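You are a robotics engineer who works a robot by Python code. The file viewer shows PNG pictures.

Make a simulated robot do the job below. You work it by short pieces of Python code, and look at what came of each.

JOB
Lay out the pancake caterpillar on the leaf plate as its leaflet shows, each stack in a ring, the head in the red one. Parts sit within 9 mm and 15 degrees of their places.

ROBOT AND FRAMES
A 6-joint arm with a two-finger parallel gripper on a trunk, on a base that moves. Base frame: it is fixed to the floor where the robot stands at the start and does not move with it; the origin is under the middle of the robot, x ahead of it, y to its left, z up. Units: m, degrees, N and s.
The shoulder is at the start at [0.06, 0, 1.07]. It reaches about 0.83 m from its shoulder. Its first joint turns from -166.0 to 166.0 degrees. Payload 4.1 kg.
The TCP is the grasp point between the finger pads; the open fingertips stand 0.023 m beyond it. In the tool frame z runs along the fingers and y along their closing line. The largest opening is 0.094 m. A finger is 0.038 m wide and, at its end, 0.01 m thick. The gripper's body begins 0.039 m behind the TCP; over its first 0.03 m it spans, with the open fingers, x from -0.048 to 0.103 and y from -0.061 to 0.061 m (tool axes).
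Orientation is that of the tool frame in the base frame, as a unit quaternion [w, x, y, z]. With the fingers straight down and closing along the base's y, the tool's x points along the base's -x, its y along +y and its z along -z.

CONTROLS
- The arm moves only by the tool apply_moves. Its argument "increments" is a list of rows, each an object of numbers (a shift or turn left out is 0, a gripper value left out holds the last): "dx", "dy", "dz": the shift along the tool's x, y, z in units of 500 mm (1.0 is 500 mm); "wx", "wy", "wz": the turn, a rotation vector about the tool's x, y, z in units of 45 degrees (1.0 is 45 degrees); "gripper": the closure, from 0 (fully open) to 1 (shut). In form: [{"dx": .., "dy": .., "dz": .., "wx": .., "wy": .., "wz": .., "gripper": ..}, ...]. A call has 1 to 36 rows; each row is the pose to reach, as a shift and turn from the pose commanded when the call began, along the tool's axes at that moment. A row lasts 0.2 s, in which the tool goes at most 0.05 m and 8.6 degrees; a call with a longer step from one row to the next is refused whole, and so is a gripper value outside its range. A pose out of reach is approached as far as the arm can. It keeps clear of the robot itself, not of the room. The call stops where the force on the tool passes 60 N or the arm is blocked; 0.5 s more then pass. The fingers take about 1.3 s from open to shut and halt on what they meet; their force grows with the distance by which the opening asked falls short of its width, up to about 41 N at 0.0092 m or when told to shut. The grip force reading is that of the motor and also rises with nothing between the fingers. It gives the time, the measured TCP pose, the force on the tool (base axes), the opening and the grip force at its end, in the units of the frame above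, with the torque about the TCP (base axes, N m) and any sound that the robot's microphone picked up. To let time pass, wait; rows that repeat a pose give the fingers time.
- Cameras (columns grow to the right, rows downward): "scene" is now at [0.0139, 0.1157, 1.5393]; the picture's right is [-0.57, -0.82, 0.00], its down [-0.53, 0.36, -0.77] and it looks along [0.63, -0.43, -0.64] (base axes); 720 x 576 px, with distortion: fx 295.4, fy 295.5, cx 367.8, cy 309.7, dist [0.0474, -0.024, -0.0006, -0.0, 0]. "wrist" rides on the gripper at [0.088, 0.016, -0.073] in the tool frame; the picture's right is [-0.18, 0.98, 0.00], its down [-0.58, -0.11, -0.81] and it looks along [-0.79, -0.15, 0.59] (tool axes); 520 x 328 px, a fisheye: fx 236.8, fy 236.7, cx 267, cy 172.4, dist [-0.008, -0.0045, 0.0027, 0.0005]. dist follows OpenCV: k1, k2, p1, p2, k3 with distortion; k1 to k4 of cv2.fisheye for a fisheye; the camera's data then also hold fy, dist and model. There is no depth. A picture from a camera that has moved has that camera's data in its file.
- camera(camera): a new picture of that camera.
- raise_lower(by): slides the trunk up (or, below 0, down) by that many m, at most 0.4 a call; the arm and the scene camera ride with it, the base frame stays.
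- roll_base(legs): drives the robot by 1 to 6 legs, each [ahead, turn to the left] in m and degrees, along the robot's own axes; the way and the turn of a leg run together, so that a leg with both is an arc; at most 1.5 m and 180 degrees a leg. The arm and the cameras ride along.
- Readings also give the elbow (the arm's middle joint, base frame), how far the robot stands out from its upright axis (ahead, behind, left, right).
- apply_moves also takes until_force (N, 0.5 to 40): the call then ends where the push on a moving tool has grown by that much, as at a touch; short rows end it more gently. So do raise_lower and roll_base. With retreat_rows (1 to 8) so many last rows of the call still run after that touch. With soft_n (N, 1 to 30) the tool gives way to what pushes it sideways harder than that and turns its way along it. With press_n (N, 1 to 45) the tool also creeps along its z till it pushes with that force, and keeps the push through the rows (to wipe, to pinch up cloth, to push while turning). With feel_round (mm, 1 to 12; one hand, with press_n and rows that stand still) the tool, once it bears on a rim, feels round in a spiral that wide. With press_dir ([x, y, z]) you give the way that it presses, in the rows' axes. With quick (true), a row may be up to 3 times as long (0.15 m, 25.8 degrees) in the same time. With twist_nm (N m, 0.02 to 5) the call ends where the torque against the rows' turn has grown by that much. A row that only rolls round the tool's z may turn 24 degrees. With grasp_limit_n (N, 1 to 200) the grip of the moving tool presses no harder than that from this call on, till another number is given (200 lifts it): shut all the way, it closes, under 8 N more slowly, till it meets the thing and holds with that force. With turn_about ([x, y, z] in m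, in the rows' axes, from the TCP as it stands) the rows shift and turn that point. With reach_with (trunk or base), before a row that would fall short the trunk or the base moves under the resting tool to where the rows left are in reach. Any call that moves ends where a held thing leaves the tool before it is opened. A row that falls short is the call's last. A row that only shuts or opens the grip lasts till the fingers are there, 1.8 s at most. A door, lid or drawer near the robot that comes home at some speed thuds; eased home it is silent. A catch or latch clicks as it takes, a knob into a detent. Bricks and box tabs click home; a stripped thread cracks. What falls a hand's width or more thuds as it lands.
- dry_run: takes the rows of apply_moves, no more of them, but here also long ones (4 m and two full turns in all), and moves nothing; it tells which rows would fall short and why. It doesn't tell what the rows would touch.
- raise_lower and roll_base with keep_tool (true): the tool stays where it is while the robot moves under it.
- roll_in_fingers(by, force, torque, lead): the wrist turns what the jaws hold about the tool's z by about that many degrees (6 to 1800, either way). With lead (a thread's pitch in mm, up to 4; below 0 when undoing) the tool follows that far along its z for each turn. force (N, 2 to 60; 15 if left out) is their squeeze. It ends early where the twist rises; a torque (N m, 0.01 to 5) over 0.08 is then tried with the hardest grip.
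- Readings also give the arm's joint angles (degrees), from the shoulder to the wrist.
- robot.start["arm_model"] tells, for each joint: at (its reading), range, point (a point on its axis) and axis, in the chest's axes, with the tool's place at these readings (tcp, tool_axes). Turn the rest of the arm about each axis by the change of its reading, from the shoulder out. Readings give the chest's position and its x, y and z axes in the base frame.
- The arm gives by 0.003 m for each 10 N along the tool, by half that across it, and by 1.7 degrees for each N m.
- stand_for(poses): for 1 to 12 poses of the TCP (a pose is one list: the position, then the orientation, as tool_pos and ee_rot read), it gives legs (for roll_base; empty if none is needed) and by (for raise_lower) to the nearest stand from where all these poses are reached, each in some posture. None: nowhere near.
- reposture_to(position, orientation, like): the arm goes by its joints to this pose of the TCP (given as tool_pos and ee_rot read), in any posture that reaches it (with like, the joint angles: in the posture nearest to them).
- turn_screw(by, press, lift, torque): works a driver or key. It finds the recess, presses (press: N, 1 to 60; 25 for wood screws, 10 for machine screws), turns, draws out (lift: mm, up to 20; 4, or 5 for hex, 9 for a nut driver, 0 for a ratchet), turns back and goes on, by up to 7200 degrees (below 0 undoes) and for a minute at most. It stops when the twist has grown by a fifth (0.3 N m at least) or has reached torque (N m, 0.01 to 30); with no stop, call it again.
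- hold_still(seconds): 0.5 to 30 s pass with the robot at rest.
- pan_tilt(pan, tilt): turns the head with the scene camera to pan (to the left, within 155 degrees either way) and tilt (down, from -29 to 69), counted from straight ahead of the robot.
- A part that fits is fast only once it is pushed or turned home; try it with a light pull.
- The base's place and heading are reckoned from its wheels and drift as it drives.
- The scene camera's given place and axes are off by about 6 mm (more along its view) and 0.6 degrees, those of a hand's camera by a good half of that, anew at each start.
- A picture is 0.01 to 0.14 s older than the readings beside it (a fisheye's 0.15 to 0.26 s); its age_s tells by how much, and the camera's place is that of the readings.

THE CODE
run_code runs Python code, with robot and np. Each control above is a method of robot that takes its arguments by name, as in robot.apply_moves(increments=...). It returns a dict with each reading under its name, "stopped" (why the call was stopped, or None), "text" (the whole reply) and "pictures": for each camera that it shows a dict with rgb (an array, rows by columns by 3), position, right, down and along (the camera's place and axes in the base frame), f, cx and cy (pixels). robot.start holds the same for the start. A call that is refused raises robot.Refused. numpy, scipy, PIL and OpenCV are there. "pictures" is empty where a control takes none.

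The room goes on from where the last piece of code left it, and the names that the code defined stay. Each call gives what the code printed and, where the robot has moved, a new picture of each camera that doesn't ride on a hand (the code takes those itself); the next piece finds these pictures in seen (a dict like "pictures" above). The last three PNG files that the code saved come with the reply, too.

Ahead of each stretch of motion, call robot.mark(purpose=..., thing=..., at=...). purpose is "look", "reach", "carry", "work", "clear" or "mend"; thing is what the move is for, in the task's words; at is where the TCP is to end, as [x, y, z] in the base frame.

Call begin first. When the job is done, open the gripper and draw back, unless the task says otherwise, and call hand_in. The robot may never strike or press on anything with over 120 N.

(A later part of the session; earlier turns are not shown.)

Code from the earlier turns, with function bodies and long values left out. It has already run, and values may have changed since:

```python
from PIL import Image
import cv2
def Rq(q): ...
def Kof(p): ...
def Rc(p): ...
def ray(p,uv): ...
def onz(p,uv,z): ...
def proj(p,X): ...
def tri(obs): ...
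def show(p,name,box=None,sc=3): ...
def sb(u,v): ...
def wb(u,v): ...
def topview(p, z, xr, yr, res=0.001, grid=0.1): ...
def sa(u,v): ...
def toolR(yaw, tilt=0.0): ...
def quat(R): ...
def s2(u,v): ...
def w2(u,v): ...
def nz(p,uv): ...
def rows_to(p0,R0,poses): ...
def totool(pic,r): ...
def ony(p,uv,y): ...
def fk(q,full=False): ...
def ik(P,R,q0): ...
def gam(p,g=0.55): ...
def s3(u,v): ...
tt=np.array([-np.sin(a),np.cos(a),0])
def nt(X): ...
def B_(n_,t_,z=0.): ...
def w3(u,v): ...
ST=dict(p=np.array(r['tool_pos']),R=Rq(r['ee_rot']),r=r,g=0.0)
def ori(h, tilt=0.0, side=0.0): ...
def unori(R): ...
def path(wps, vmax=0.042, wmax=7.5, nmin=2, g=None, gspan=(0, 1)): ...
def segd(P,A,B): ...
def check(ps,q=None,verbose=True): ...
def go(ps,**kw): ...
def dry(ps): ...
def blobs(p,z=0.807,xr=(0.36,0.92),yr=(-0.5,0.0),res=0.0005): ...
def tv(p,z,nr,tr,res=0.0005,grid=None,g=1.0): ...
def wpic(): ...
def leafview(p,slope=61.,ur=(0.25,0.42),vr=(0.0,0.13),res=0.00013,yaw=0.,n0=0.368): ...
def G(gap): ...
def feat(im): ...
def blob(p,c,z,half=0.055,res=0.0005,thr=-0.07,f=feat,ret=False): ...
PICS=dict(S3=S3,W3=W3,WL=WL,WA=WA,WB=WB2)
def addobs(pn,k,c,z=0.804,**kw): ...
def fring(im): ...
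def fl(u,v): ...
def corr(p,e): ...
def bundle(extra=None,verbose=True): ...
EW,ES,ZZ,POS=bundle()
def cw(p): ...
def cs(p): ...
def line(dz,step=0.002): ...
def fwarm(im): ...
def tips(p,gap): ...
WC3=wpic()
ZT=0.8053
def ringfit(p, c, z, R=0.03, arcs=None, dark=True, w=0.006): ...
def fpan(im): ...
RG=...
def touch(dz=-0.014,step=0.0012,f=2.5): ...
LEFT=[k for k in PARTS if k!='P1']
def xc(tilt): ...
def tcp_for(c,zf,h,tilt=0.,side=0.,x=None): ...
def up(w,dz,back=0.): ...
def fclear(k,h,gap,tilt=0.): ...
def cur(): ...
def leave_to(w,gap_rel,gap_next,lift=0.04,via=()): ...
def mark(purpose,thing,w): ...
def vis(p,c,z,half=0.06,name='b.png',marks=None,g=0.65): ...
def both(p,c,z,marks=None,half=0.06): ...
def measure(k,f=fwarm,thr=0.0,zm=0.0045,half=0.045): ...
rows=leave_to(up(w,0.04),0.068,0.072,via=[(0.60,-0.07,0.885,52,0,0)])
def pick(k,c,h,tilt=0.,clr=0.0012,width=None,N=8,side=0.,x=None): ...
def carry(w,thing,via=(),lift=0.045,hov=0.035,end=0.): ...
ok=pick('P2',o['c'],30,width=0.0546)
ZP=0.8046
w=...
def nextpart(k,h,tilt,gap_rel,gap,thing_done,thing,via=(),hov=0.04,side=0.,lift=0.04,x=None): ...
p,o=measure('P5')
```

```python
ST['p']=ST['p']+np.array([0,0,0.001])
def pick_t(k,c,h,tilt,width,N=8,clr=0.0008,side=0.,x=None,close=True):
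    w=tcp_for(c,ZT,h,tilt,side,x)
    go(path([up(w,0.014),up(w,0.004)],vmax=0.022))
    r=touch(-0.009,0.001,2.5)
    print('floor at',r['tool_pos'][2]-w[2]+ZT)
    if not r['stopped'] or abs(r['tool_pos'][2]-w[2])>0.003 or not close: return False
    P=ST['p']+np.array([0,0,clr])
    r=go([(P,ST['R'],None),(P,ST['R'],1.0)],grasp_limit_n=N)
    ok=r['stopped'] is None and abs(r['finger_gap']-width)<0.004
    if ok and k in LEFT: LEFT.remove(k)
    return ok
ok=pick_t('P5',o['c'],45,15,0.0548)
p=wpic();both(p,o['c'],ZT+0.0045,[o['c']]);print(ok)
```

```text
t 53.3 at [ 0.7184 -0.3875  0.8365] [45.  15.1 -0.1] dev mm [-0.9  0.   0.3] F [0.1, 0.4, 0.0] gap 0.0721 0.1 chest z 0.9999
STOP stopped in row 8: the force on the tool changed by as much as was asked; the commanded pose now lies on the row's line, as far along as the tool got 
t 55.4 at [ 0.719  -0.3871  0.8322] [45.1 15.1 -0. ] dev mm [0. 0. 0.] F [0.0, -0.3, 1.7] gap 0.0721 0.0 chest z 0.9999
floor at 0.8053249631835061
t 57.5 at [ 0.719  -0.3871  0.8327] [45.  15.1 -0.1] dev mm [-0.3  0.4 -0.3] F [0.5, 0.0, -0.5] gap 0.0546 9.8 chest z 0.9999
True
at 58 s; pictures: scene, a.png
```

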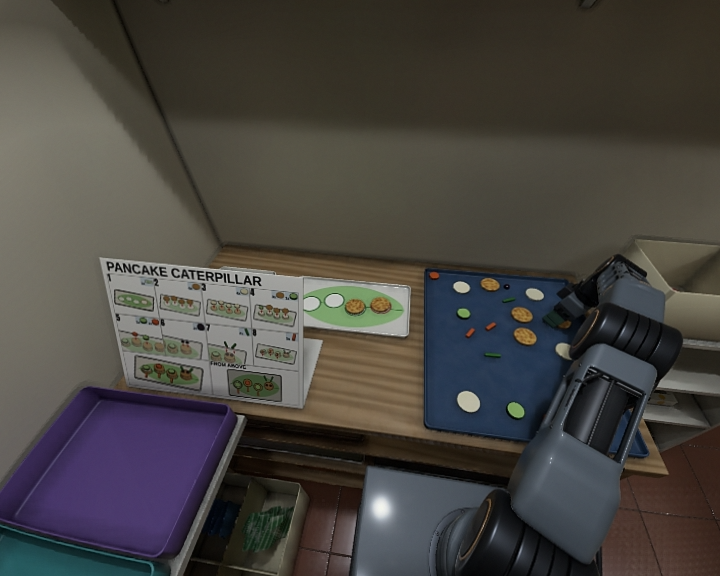

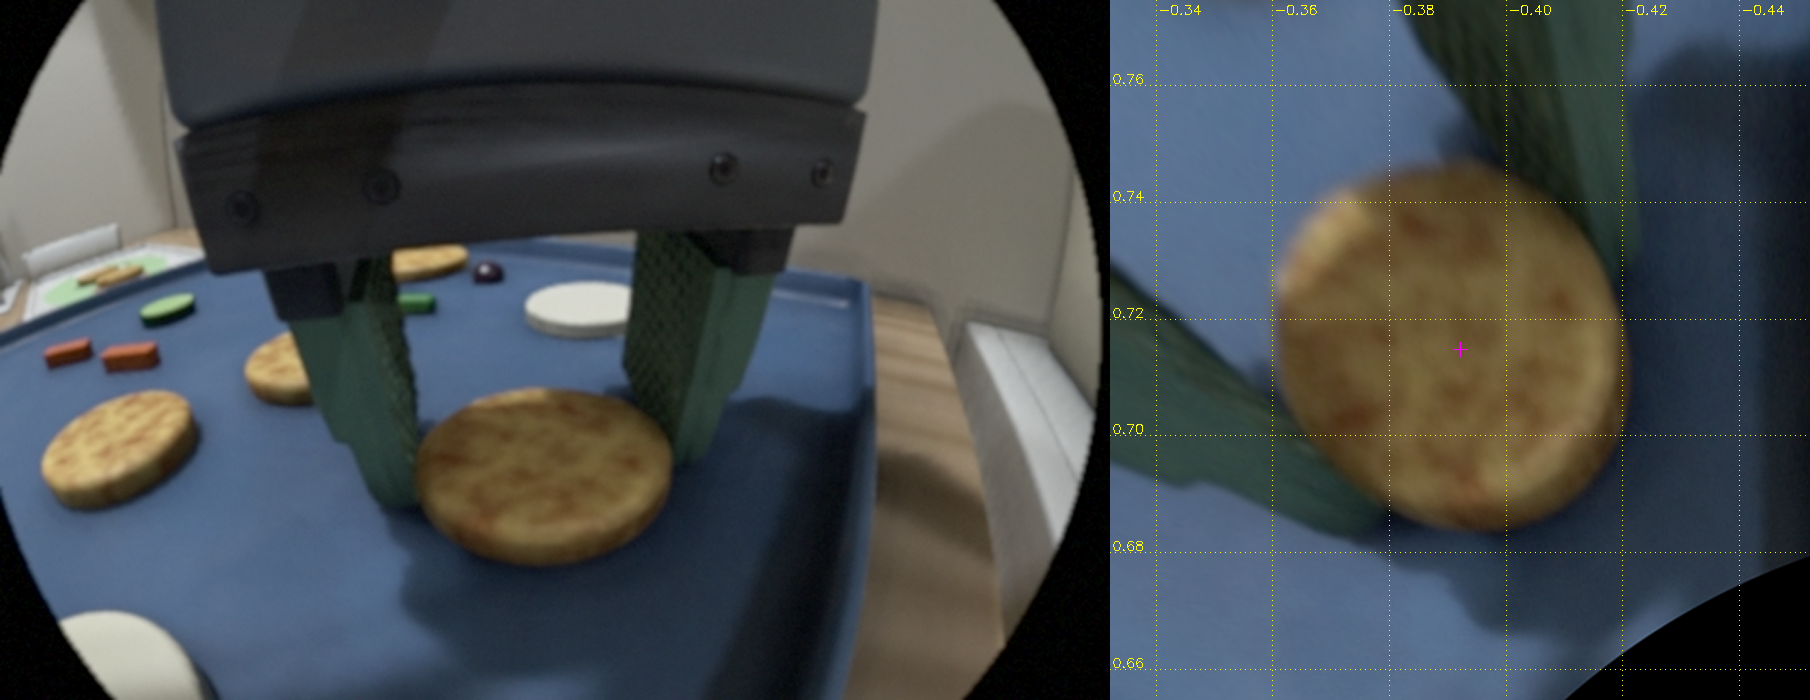

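```python
def hv(h): return np.array([np.cos(np.radians(h)),np.sin(np.radians(h))])
w=tcp_for(RG['R2']-0.0012*hv(68),ZP+0.0011,68,15)
r=carry(w,"pancake to the second ring",via=[(0.70,-0.05,0.895,57,15,0)])
p=wpic();both(p,RG['R2'],ZP+0.004,[RG['R2']])
```

```text
rows 24 qmin [-31.  39.  41.  10.  49. -81.] qmax [ 29.  68.  83.  17.  68. -41.] err 0.00 leaflet: forearm 0.119 tool 0.152 cam 0.149; cam z 0.882
t 62.5 at [0.7084 0.2543 0.8324] [67.9 15.  -0.1] dev mm [ 0.6  2.8 -0.2] F [0.6, -0.5, 2.3] gap 0.0546 10.2 chest z 1.0
at 63 s; pictures: scene, a.png
```

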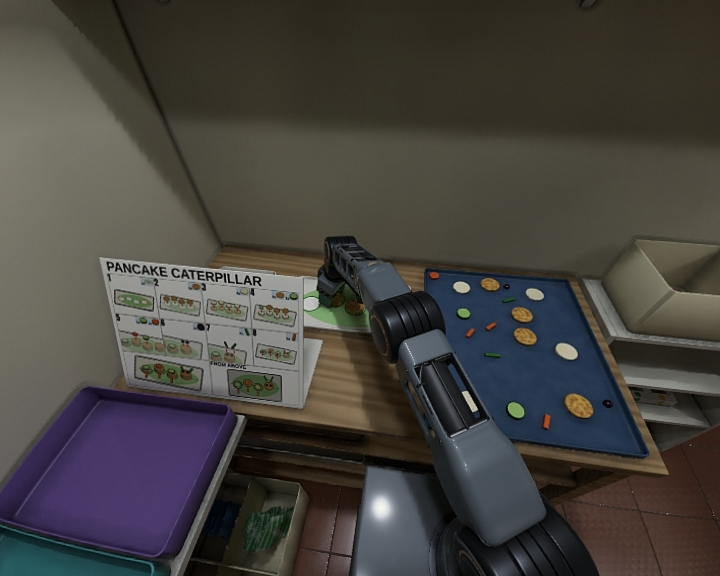

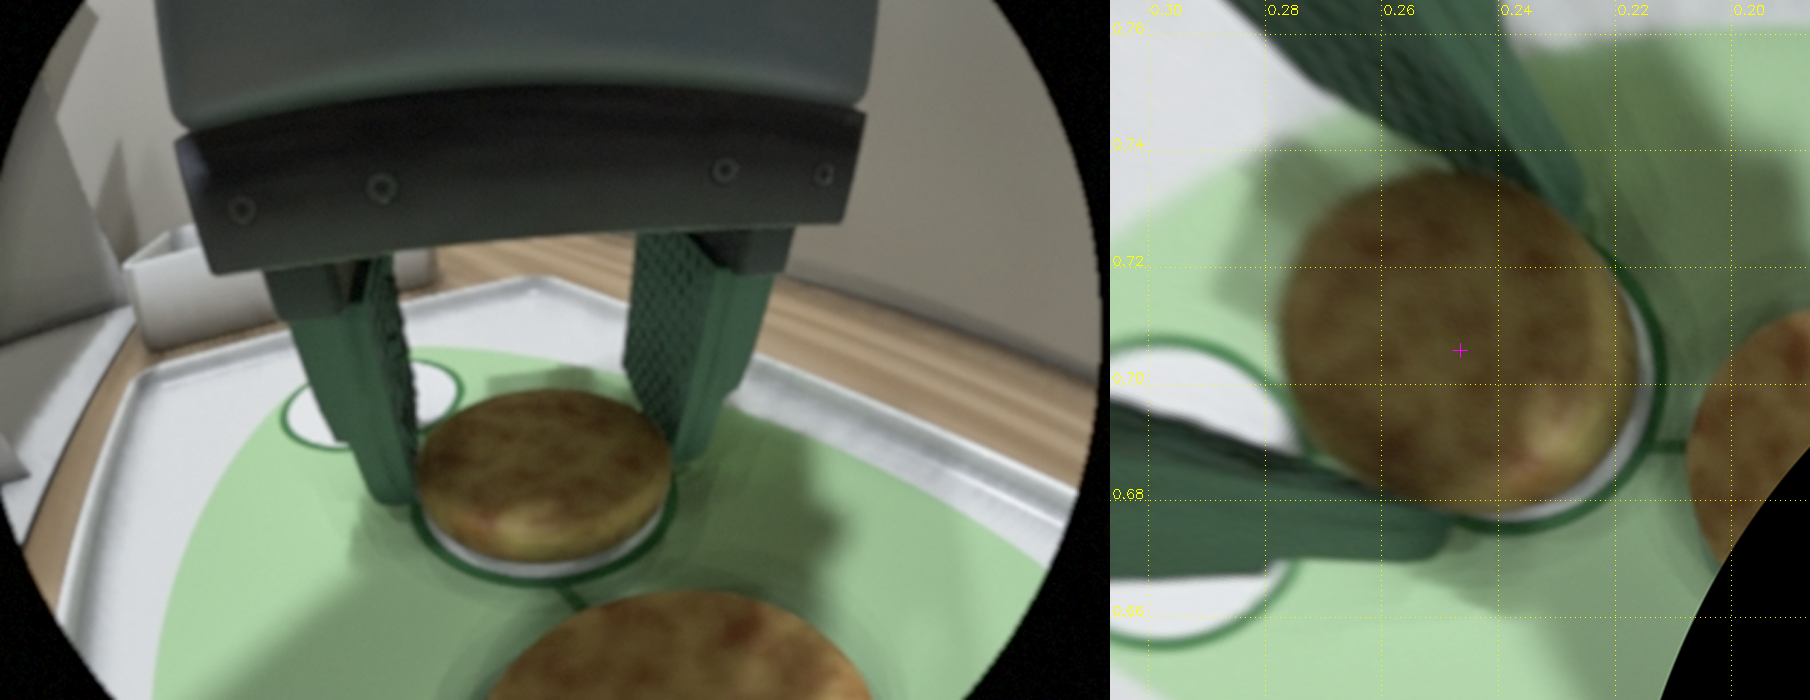

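```python
ZP=0.805
print(ringfit(cw(p),RG['R1'],ZP,arcs=np.r_[np.arange(-40,45,5),np.arange(125,210,5)]))
r=nextpart('P7',20,27,0.068,0.066,"pancake in the second ring","pancake",via=[(0.76,0.0,0.895,45,22,0)],hov=0.035)
p,o=measure('P7',half=0.04)
WP7=p
```

```text
(array([0.6825, 0.3048, 0.0275]), np.float64(2.09068744653224))
rows 16 qmin [-31.  48.  41.  10.  46. -50.] qmax [ 12.  68.  70.  20.  63. -41.] err 0.00 leaflet: forearm 0.120 tool 0.152 cam 0.149; cam z 0.882
t 63.3 at [0.7083 0.2539 0.8319] [67.9 15.  -0.1] dev mm [ 0.5  2.4 -0.7] F [0.0, -1.0, 2.3] gap 0.0674 0.1 chest z 0.9999
t 67.2 at [ 0.8367 -0.22    0.8705] [20.3 26.8 -0.5] dev mm [0.7 2.3 0.3] F [0.1, 0.0, 0.8] gap 0.066 0.1 chest z 0.9999
P7 [ 0.839  -0.2214] shift mm [5.3 1.7] size [0.0656 0.0597] ang 3.2 False
at 67 s; pictures: scene, a.png
```

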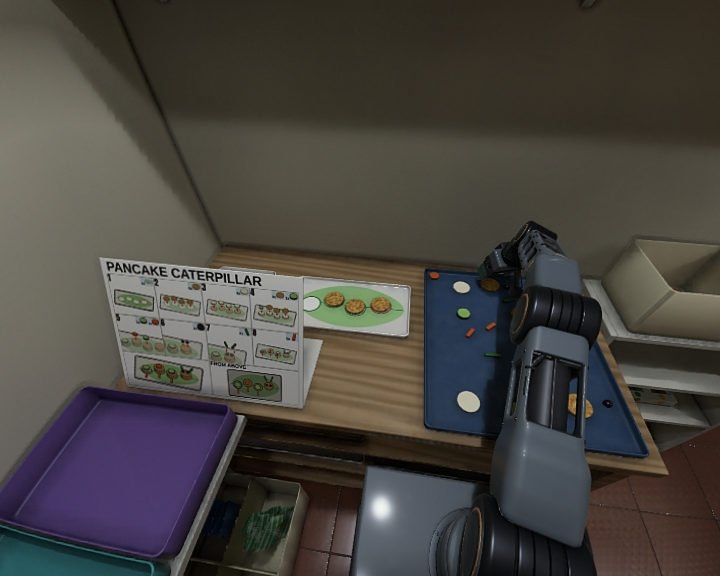

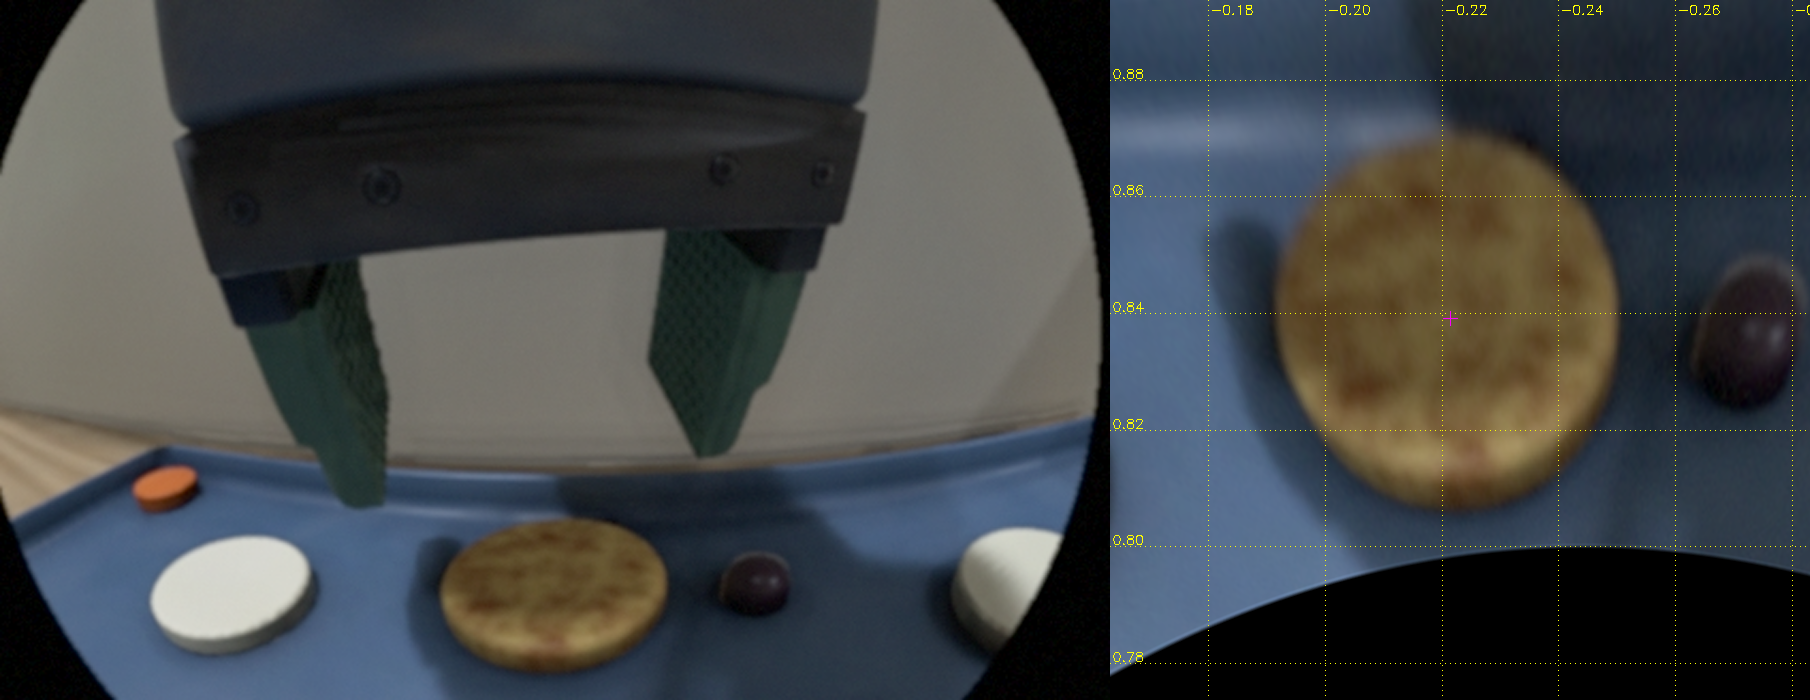

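```python
PICS['WP7']=WP7
def fbright(im): return im.astype(float)[...,0]/255.
for z in (0.8098,0.812,0.814):
    print(z,[ (k,blob(cw(WP7),POS[k],z,half=0.05,f=fwarm,thr=th)['c'],blob(cw(WP7),POS[k],z,half=0.05,f=fwarm,thr=th)['d']) for k,th in(('P7',0.08),('W4',-0.06),('T',0.1))])
print(POS['P7'],POS['W4'],POS['T'])
Image.fromarray(tv(cw(WP7),0.8053,(0.76,0.95),(-0.36,0.0),0.00026,0.02,0.7)).save('a.png')
Image.fromarray(tv(cw(WC3),0.8053,(0.56,0.92),(-0.18,0.04),0.0003,0.02,0.7)).save('b.png')
```

```text
0.8098 [('P7', array([ 0.8388, -0.2215]), array([0.0641, 0.0586])), ('W4', array([ 0.8135, -0.1323]), array([0.0607, 0.0521])), ('T', array([ 0.8585, -0.0442]), array([0.0577, 0.0339]))]
0.812 [('P7', array([ 0.836 , -0.2221]), array([0.0624, 0.0571])), ('W4', array([ 0.8114, -0.1353]), array([0.0591, 0.0507])), ('T', array([ 0.8553, -0.0494]), array([0.0561, 0.033 ]))]
0.814 [('P7', array([ 0.8336, -0.2226]), array([0.0609, 0.0556])), ('W4', array([ 0.8095, -0.138 ]), array([0.0577, 0.0494])), ('T', array([ 0.8523, -0.0542]), array([0.0548, 0.0322]))]
[ 0.8337 -0.2231] [ 0.8058 -0.1352] [ 0.8504 -0.0517]
at 67 s; pictures: a.png, b.png
```

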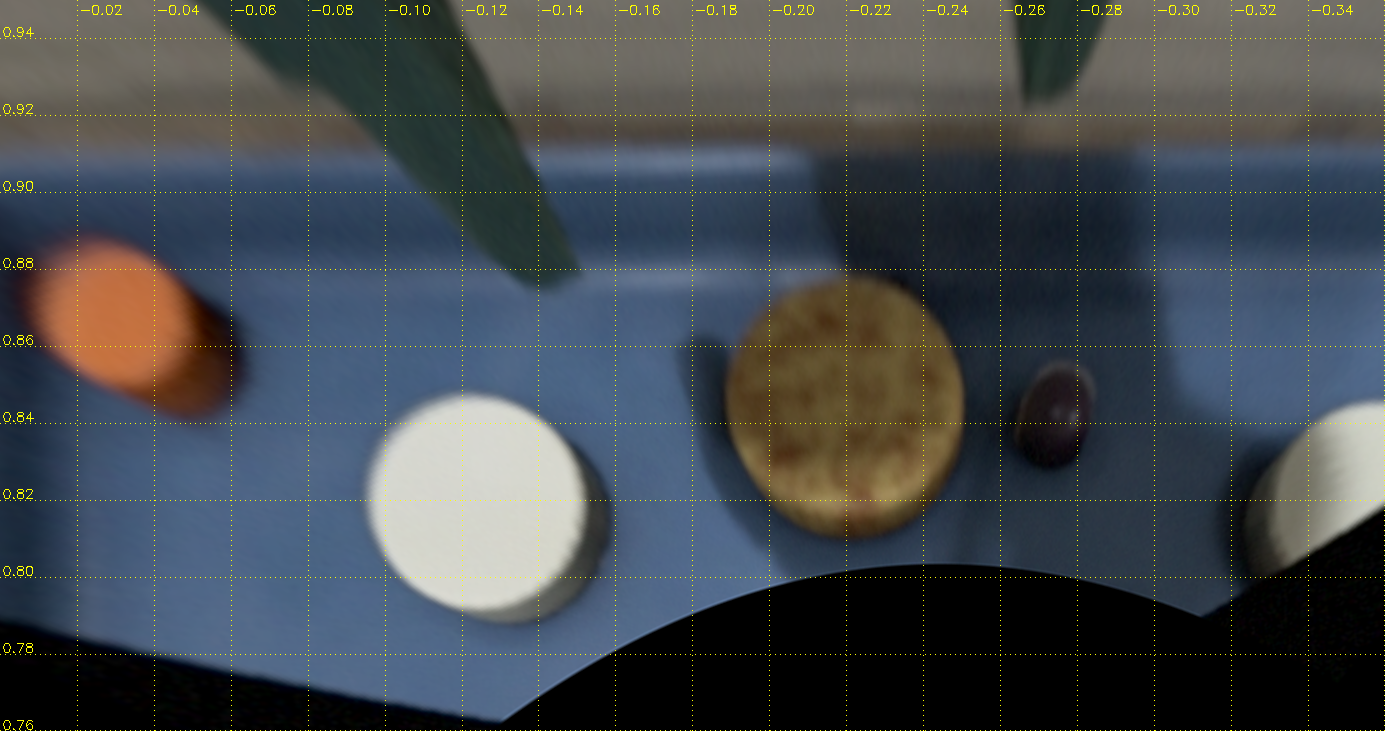

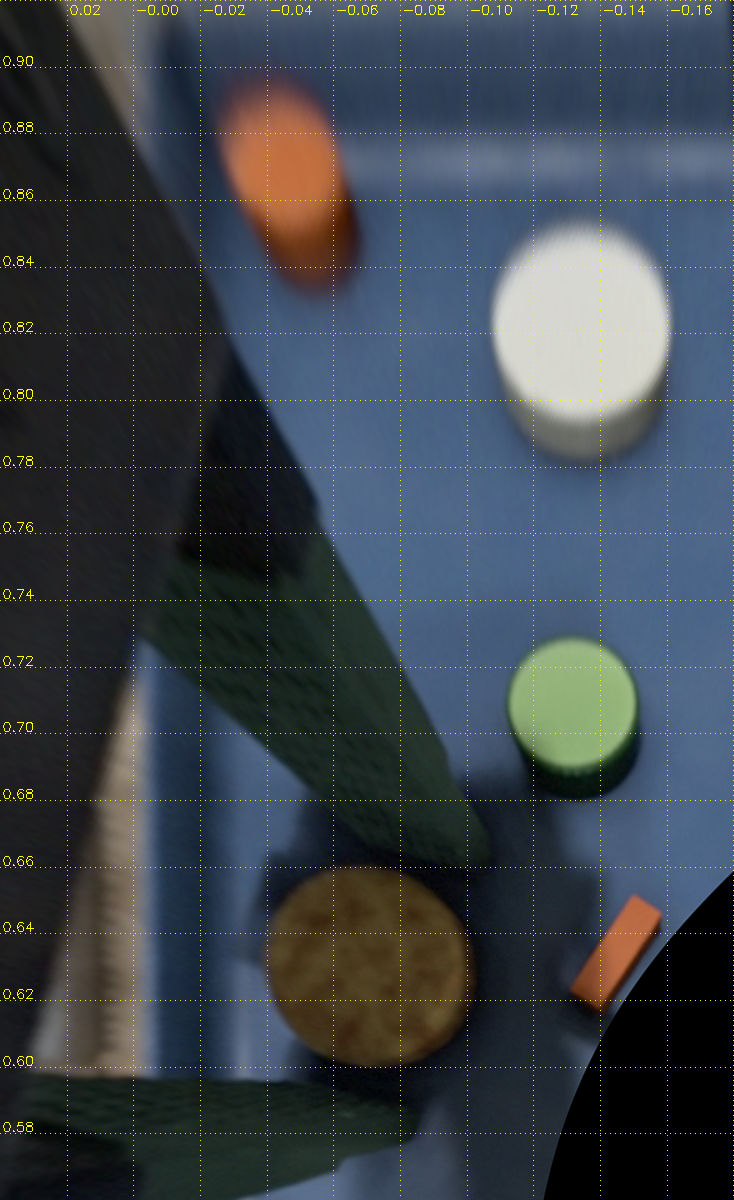

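```python
_go=go
def go(ps,**kw):
    r=_go(ps,**kw)
    if not r['stopped']:
        d=np.array(r['tool_pos'])-ST['p']
        if np.linalg.norm(r['wrist_force'])<1.8 and len(ps)>3 and np.linalg.norm(d)<0.006: ST['p']=ST['p']+0.4*d
    return r
ST['p']=ST['p']+tt*0.002
c=np.array([0.8355,-0.2223])
ok=pick_t('P7',c,20,27,0.0548)
p=wpic();both(p,c,ZT+0.0045,[c]);print(ok)
```

```text
t 68.7 at [ 0.8374 -0.2238  0.8371] [20.1 27.2 -0.5] dev mm [-0.5 -2.3 -0.9] F [-0.6, 0.3, 0.0] gap 0.068 0.0 chest z 0.9999
STOP stopped in row 7: the force on the tool changed by as much as was asked; the commanded pose now lies on the row's line, as far along as the tool got 
t 70.5 at [ 0.8382 -0.2229  0.834 ] [20.1 26.7 -0.2] dev mm [0. 0. 0.] F [0.2, 0.4, 0.6] gap 0.0661 0.0 chest z 0.9999
floor at 0.8053350209483556
t 71.9 at [ 0.837  -0.2238  0.8348] [20.1 27.3 -0.5] dev mm [-0.6 -1.4  0. ] F [-0.7, -0.4, 0.2] gap 0.0549 10.6 chest z 1.0
True
at 72 s; pictures: scene, a.png
```

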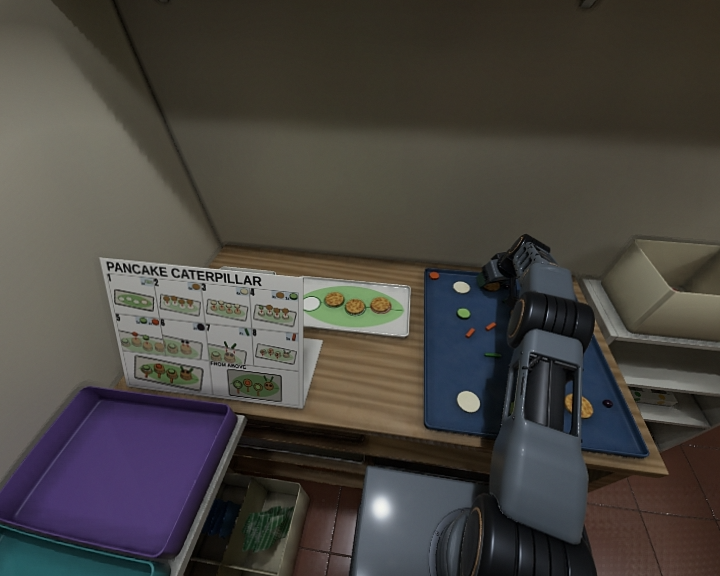

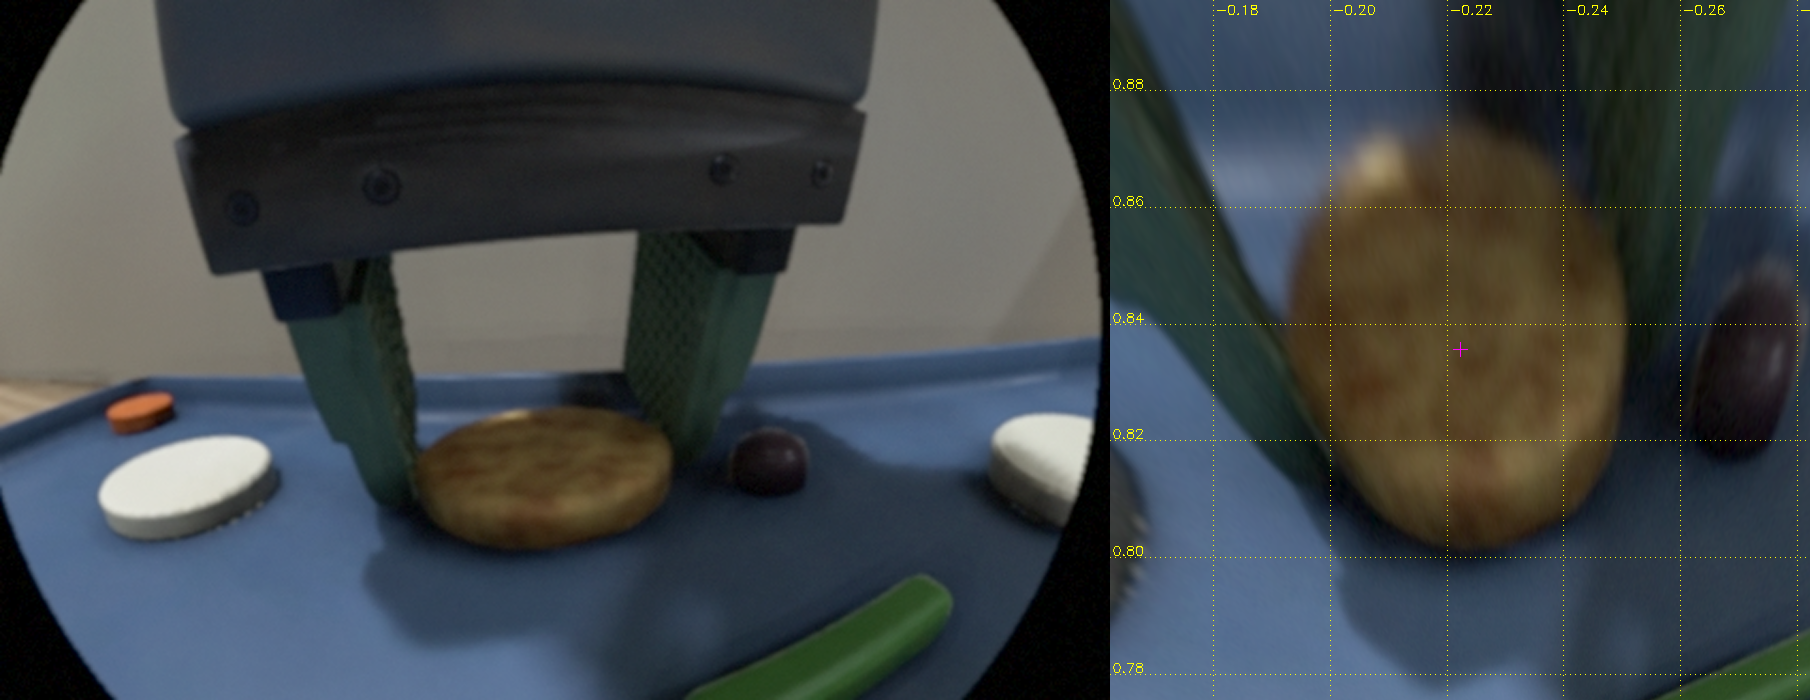

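```python
ZP=0.8053
RG['R1']=np.array([0.683,0.3135]);RG['R2']=np.array([0.7055,0.2455])
w=tcp_for(RG['R1']-0.002*hv(70),ZP+0.0016,70,27)
r=carry(w,"pancake to the tail ring",via=[(0.77,0.03,0.895,52,27,0),(0.71,0.23,0.888,68,27,0)])
p=wpic();both(p,RG['R1'],ZP+0.004,[RG['R1']])
```

```text
rows 22 qmin [-35.  50.  42.  18.  45. -60.] qmax [ 12.  68.  67.  26.  51. -41.] err 0.00 leaflet: forearm 0.084 tool 0.145 cam 0.097; cam z 0.862
t 76.4 at [0.6835 0.3124 0.8336] [70.1 27.  -0. ] dev mm [ 0.3 -1.5 -2. ] F [-0.9, -0.8, 1.3] gap 0.0549 10.2 chest z 1.0
at 76 s; pictures: scene, a.png
```

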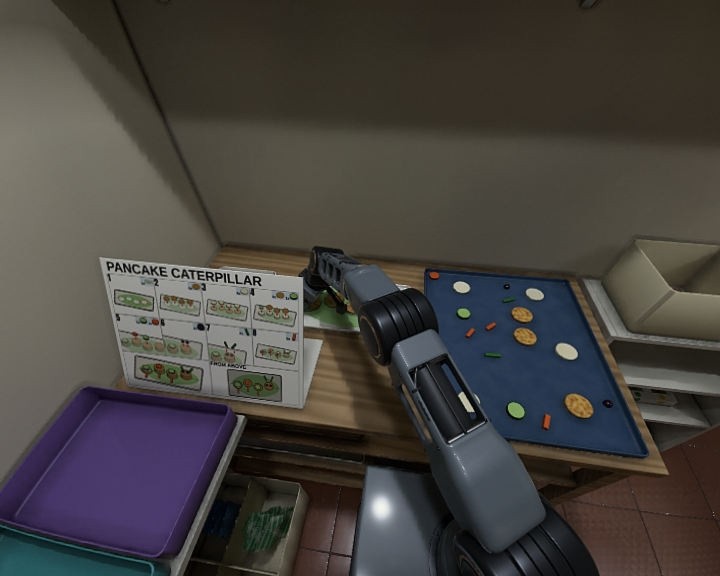

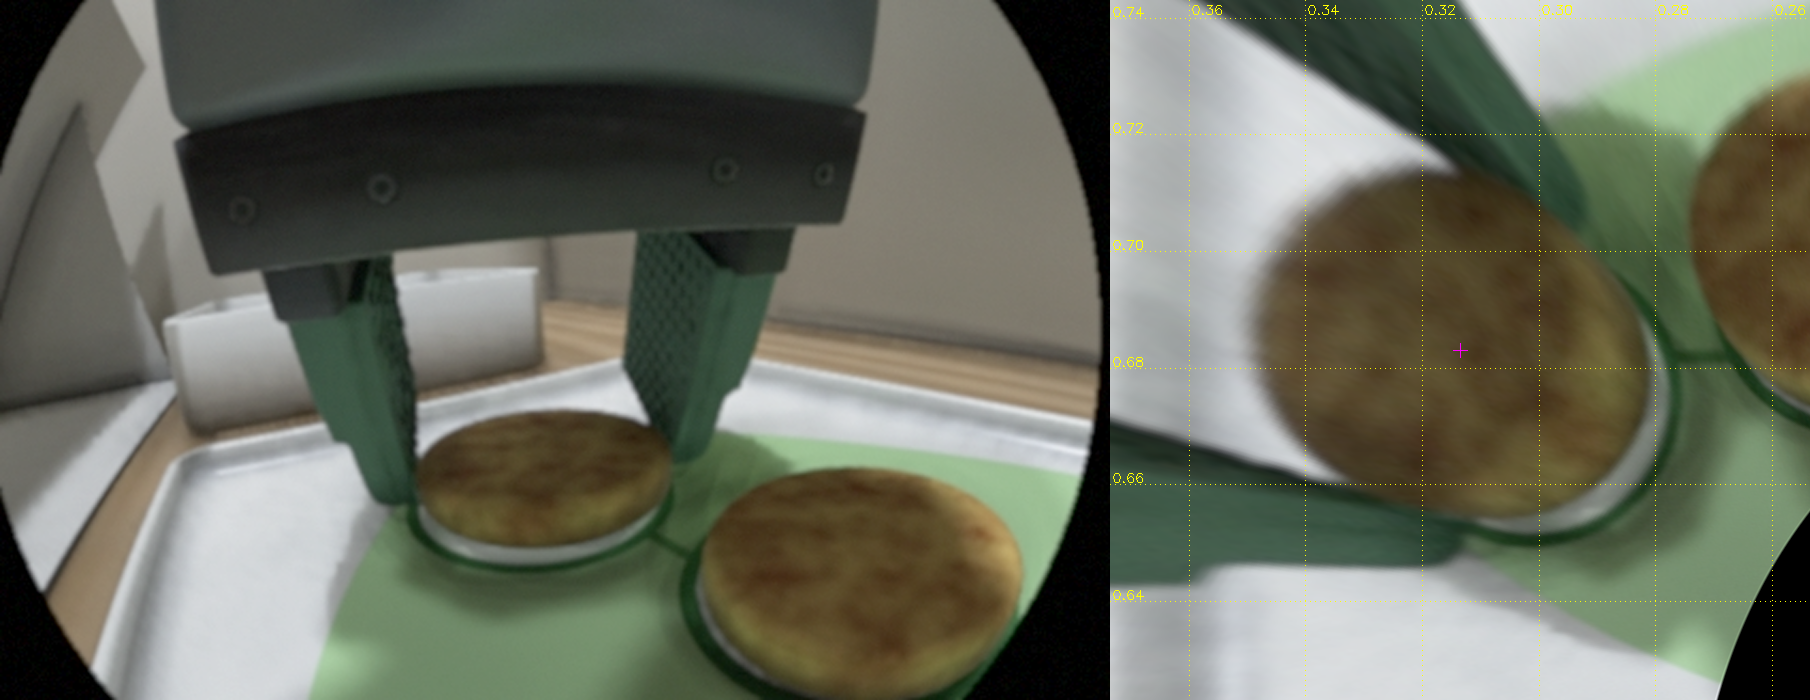

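```python
for k,tl in (('W1',0),('W2',0),('W4',15),('W3',27)):
    print(k,[(h,)+fclear(k,h,0.064,tl) for h in range(-30,91,15)])
r=nextpart('W1',55,0,0.068,0.064,"pancake in the tail ring","white slice",via=[(0.68,0.2,0.89,70,23,0),(0.58,0.0,0.89,62,9,0)])
p,o=measure('W1',f=feat,thr=-0.07,zm=0.0035)
```

```text
W1 [(-30, 23, 'rim'), (-15, 32, 'rim'), (0, 39, 'G1'), (15, 32, 'rim'), (30, 23, 'rim'), (45, 17, 'rim'), (60, 14, 'rim'), (75, 14, 'rim'), (90, 18, 'rim')]
W2 [(-30, 26, 'rim'), (-15, 26, 'rim'), (0, 24, 'P3'), (15, 26, 'rim'), (30, 26, 'rim'), (45, 29, 'rim'), (60, 35, 'rim'), (75, 44, 'rim'), (90, 46, 'P3')]
W4 [(-30, 15, 'rim'), (-15, 22, 'rim'), (0, 27, 'T'), (15, 22, 'rim'), (30, 15, 'rim'), (45, 11, 'rim'), (60, 10, 'rim'), (75, 14, 'rim'), (90, 20, 'rim')]
W3 [(-30, 23, 'rim'), (-15, 26, 'B2'), (0, 21, 'A2'), (15, 20, 'A2'), (30, 20, 'A2'), (45, 16, 'A2'), (60, 15, 'rim'), (75, 16, 'rim'), (90, 21, 'rim')]
rows 17 qmin [-35.   6.  50.  -0.  34. -60.] qmax [  2.  65. 140.  22.  48. -47.] err 0.00 leaflet: forearm 0.085 tool 0.144 cam 0.097; cam z 0.861
t 77.2 at [0.6837 0.3134 0.8335] [70. 27. -0.] dev mm [ 0.4  0.  -1.3] F [-0.3, -0.7, 0.7] gap 0.0676 0.1 chest z 0.9999
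t 81.2 at [ 0.4323 -0.1233  0.8708] [54.9 -0.1 -0.2] dev mm [-0.3 -0.7  1.3] F [0.8, -0.2, -0.1] gap 0.0646 0.1 chest z 0.9999
W1 [ 0.4335 -0.1232] shift mm [ 1.  -0.6] size [0.0542 0.052 ] ang 36.9 False
at 81 s; pictures: scene, a.png
```

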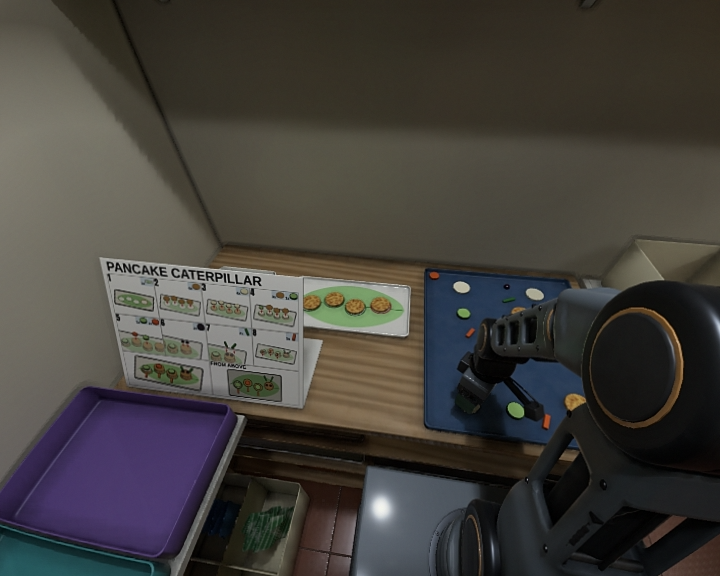

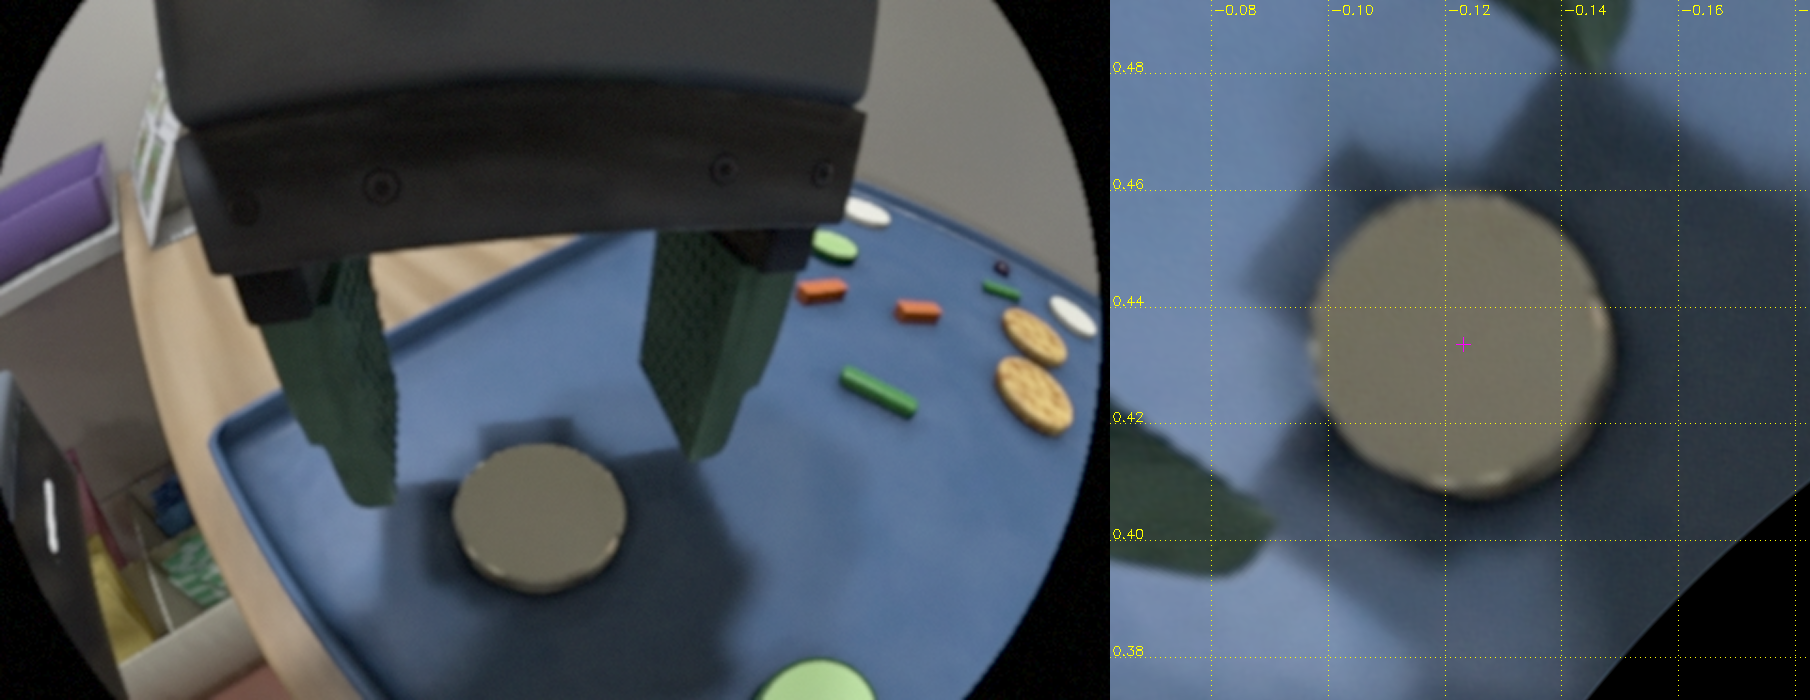

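```python
ok=pick('W1',o['c'],55,width=0.049,clr=0.001)
if ok:
    w=tcp_for(RG['R4']-0.0005*hv(75),ZP+0.009+0.001,75)
    r=carry(w,"white slice onto the head",via=[(0.58,0.0,0.89,66,0,0)],end=0.003)
    r=touch(-0.008,0.001,2.2);print('top at',r['tool_pos'][2]-0.024)
    p=wpic();both(p,RG['R4'],ZP+0.012,[RG['R4']])
```

```text
t 83.9 at [ 0.4339 -0.1233  0.829 ] [54.8  0.  -0.4] dev mm [ 0.3 -0.1 -0.3] F [-0.5, -0.6, 1.7] gap 0.0487 5.0 chest z 1.0
rows 17 qmin [-21.   6.  59.  -0.  28. -57.] qmax [  2.  57. 140.  -0.  66. -52.] err 0.00 leaflet: forearm 0.198 tool 0.204 cam 0.268; cam z 0.916
t 87.8 at [0.7029 0.1055 0.8412] [75.1 -0.4 -0. ] dev mm [-0.3  0.  -0.1] F [1.0, -0.4, -0.2] gap 0.0478 7.6 chest z 0.9999
STOP stopped in row 4: the force on the tool changed by as much as was asked; the commanded pose now lies on the row's line, as far along as the tool got 
t 89.1 at [0.7029 0.1052 0.8401] [75.1 -0.4 -0. ] dev mm [0. 0. 0.] F [-0.7, 0.5, 1.0] gap 0.0478 8.0 chest z 0.9999
top at 0.8160999999999999
at 89 s; pictures: scene, a.png
```

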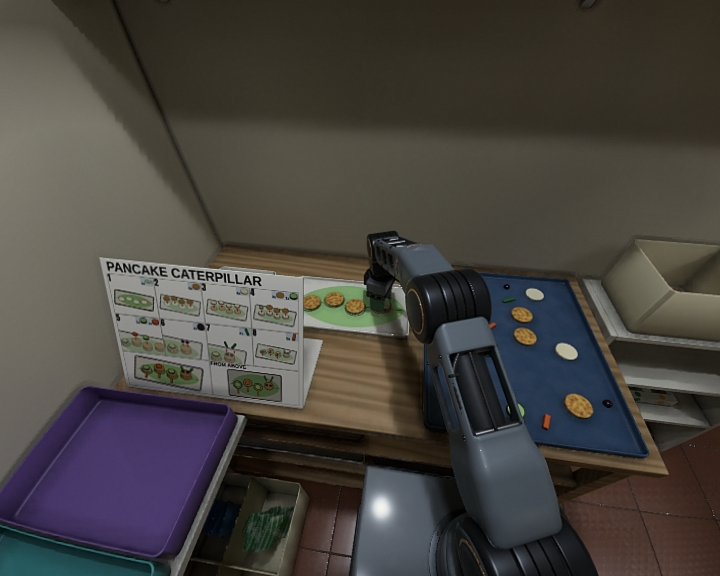

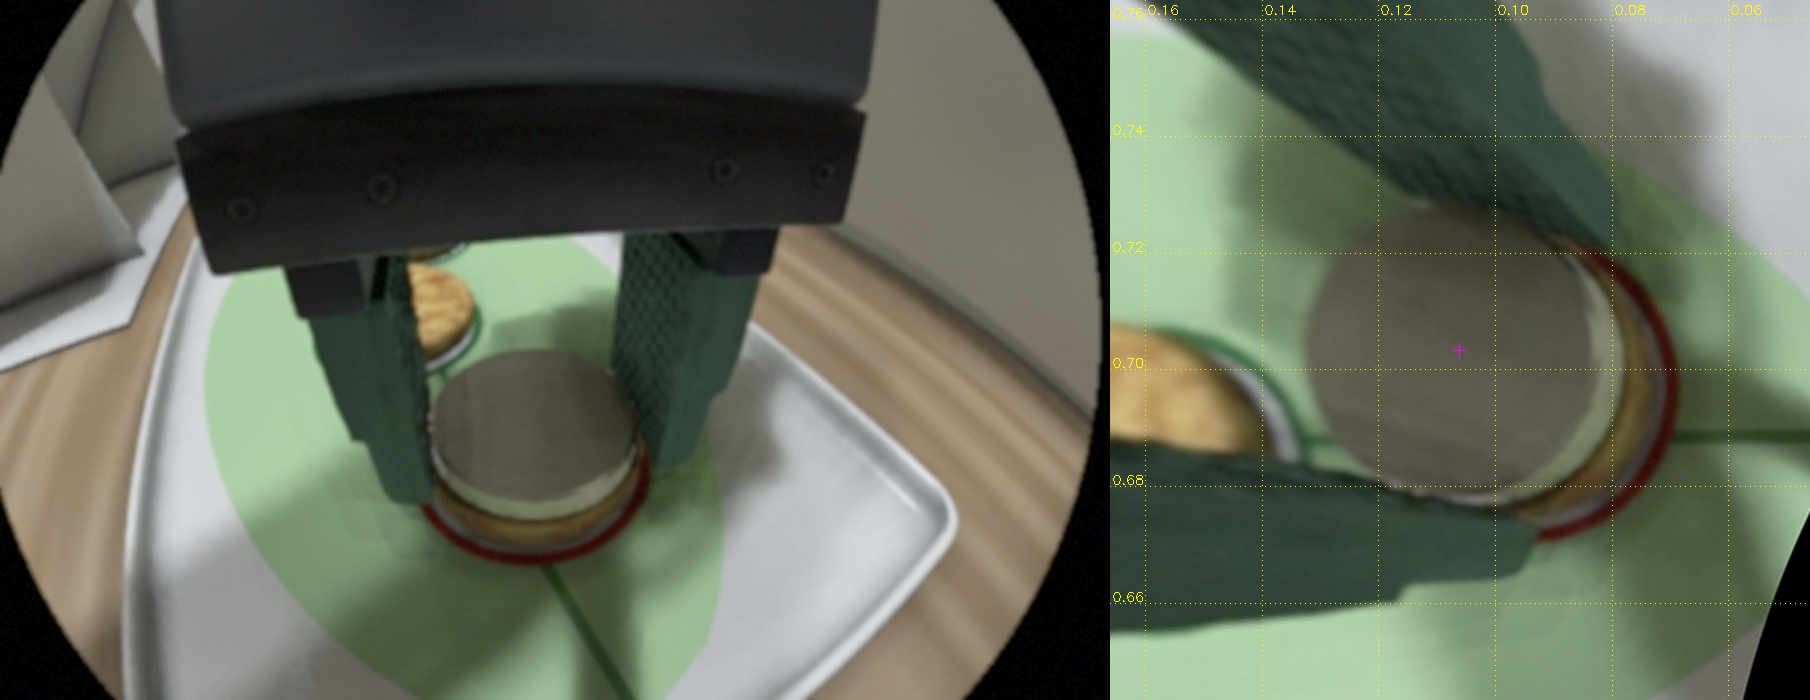

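```python
r=nextpart('W2',50,0,0.060,0.064,"white slice on the head","white slice",via=[(0.66,-0.15,0.89,62,0,0)])
p,o=measure('W2',f=feat,thr=-0.07,zm=0.004)
```

```text
rows 16 qmin [-22.  37.  59.  -0.  54. -80.] qmax [ 30.  57.  89.  -0.  67. -54.] err 0.00 leaflet: forearm 0.198 tool 0.204 cam 0.267; cam z 0.915
t 89.8 at [0.703  0.1053 0.8399] [75.1 -0.4 -0. ] dev mm [-0.1 -0.2 -0.2] F [0.2, 0.3, -0.7] gap 0.0601 0.0 chest z 0.9999
t 93.2 at [ 0.607  -0.3799  0.8693] [50.2  0.1 -0. ] dev mm [ 1.6 -0.1 -0.2] F [-0.4, -0.1, -0.3] gap 0.064 0.1 chest z 0.9999
W2 [ 0.6053 -0.3823] shift mm [-0.2 -2.4] size [0.0536 0.0512] ang 26.2 False
at 93 s; pictures: scene, a.png
```

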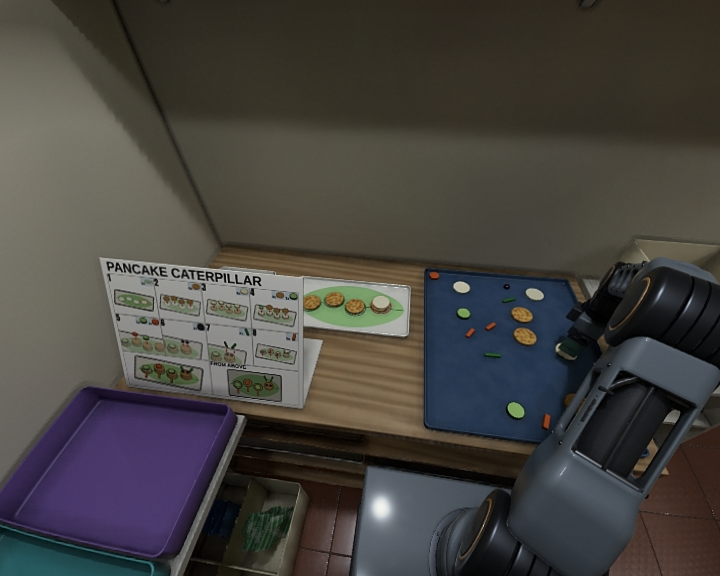

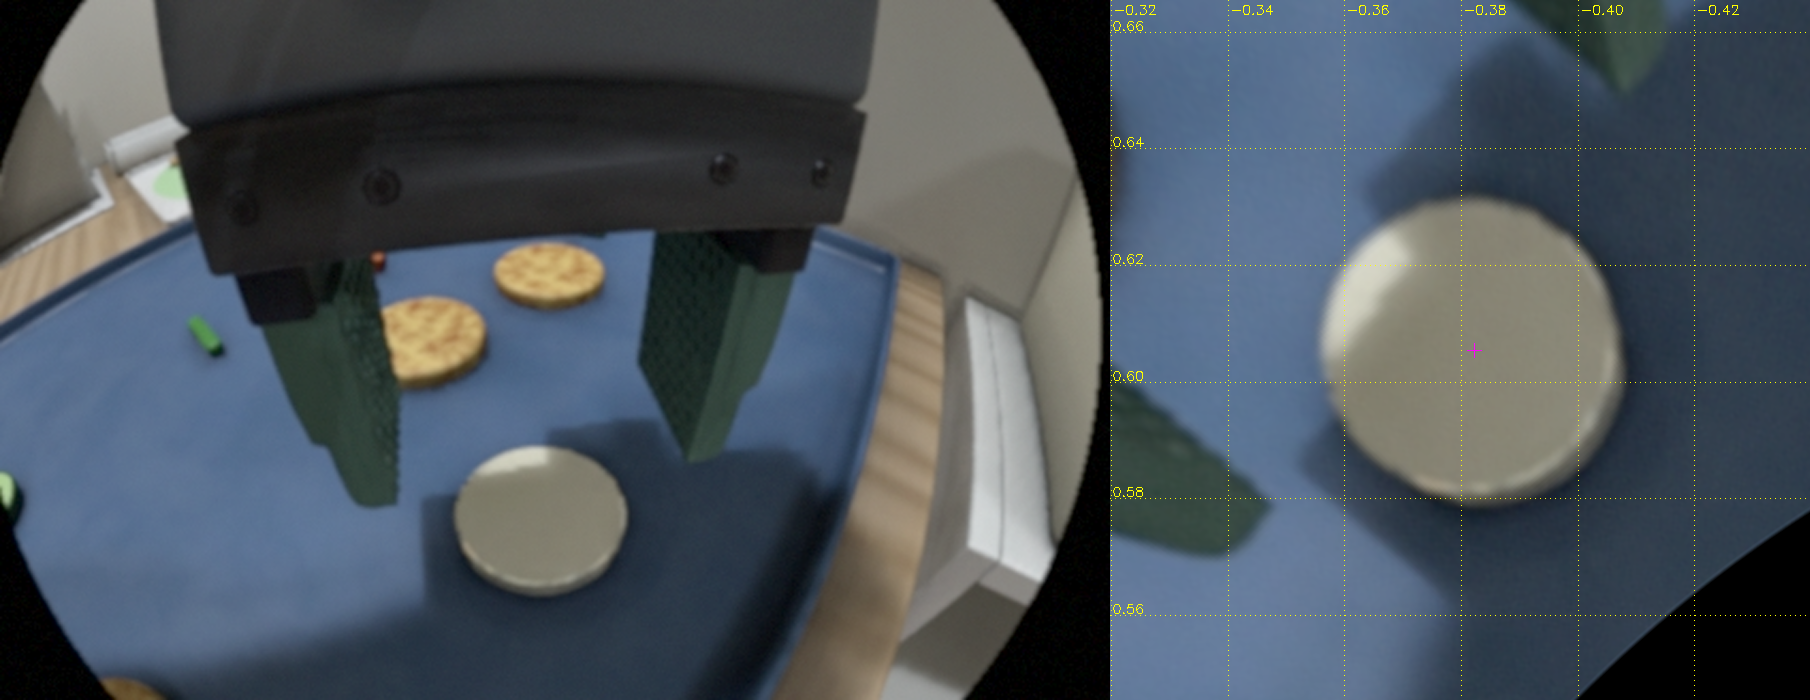

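```python
Z1=0.8156
ok=pick('W2',o['c'],50,width=0.0485,clr=0.0012)
if ok:
    w=tcp_for(RG['R3']+np.array([0.0003,0.001]),Z1+0.0017,75)
    r=carry(w,"white slice onto the third stack",via=[(0.655,-0.08,0.895,64,0,0)])
    p=wpic();both(p,RG['R3'],Z1+0.004,[RG['R3']])
```

```text
t 96.1 at [ 0.6052 -0.381   0.8299] [50.2 -0.  -0.1] dev mm [-0.1  1.3  0.4] F [0.8, 1.0, 0.4] gap 0.0485 9.7 chest z 0.9999
rows 22 qmin [-29.  34.  52.  -0.  52. -80.] qmax [ 30.  61.  92.  -0.  70. -47.] err 0.00 leaflet: forearm 0.137 tool 0.146 cam 0.199; cam z 0.915
t 100.8 at [0.6836 0.1782 0.8401] [74.9  0.2 -0.1] dev mm [-0.7 -1.3 -0.2] F [0.6, 0.2, 0.3] gap 0.0481 8.5 chest z 1.0
at 101 s; pictures: scene, a.png
```

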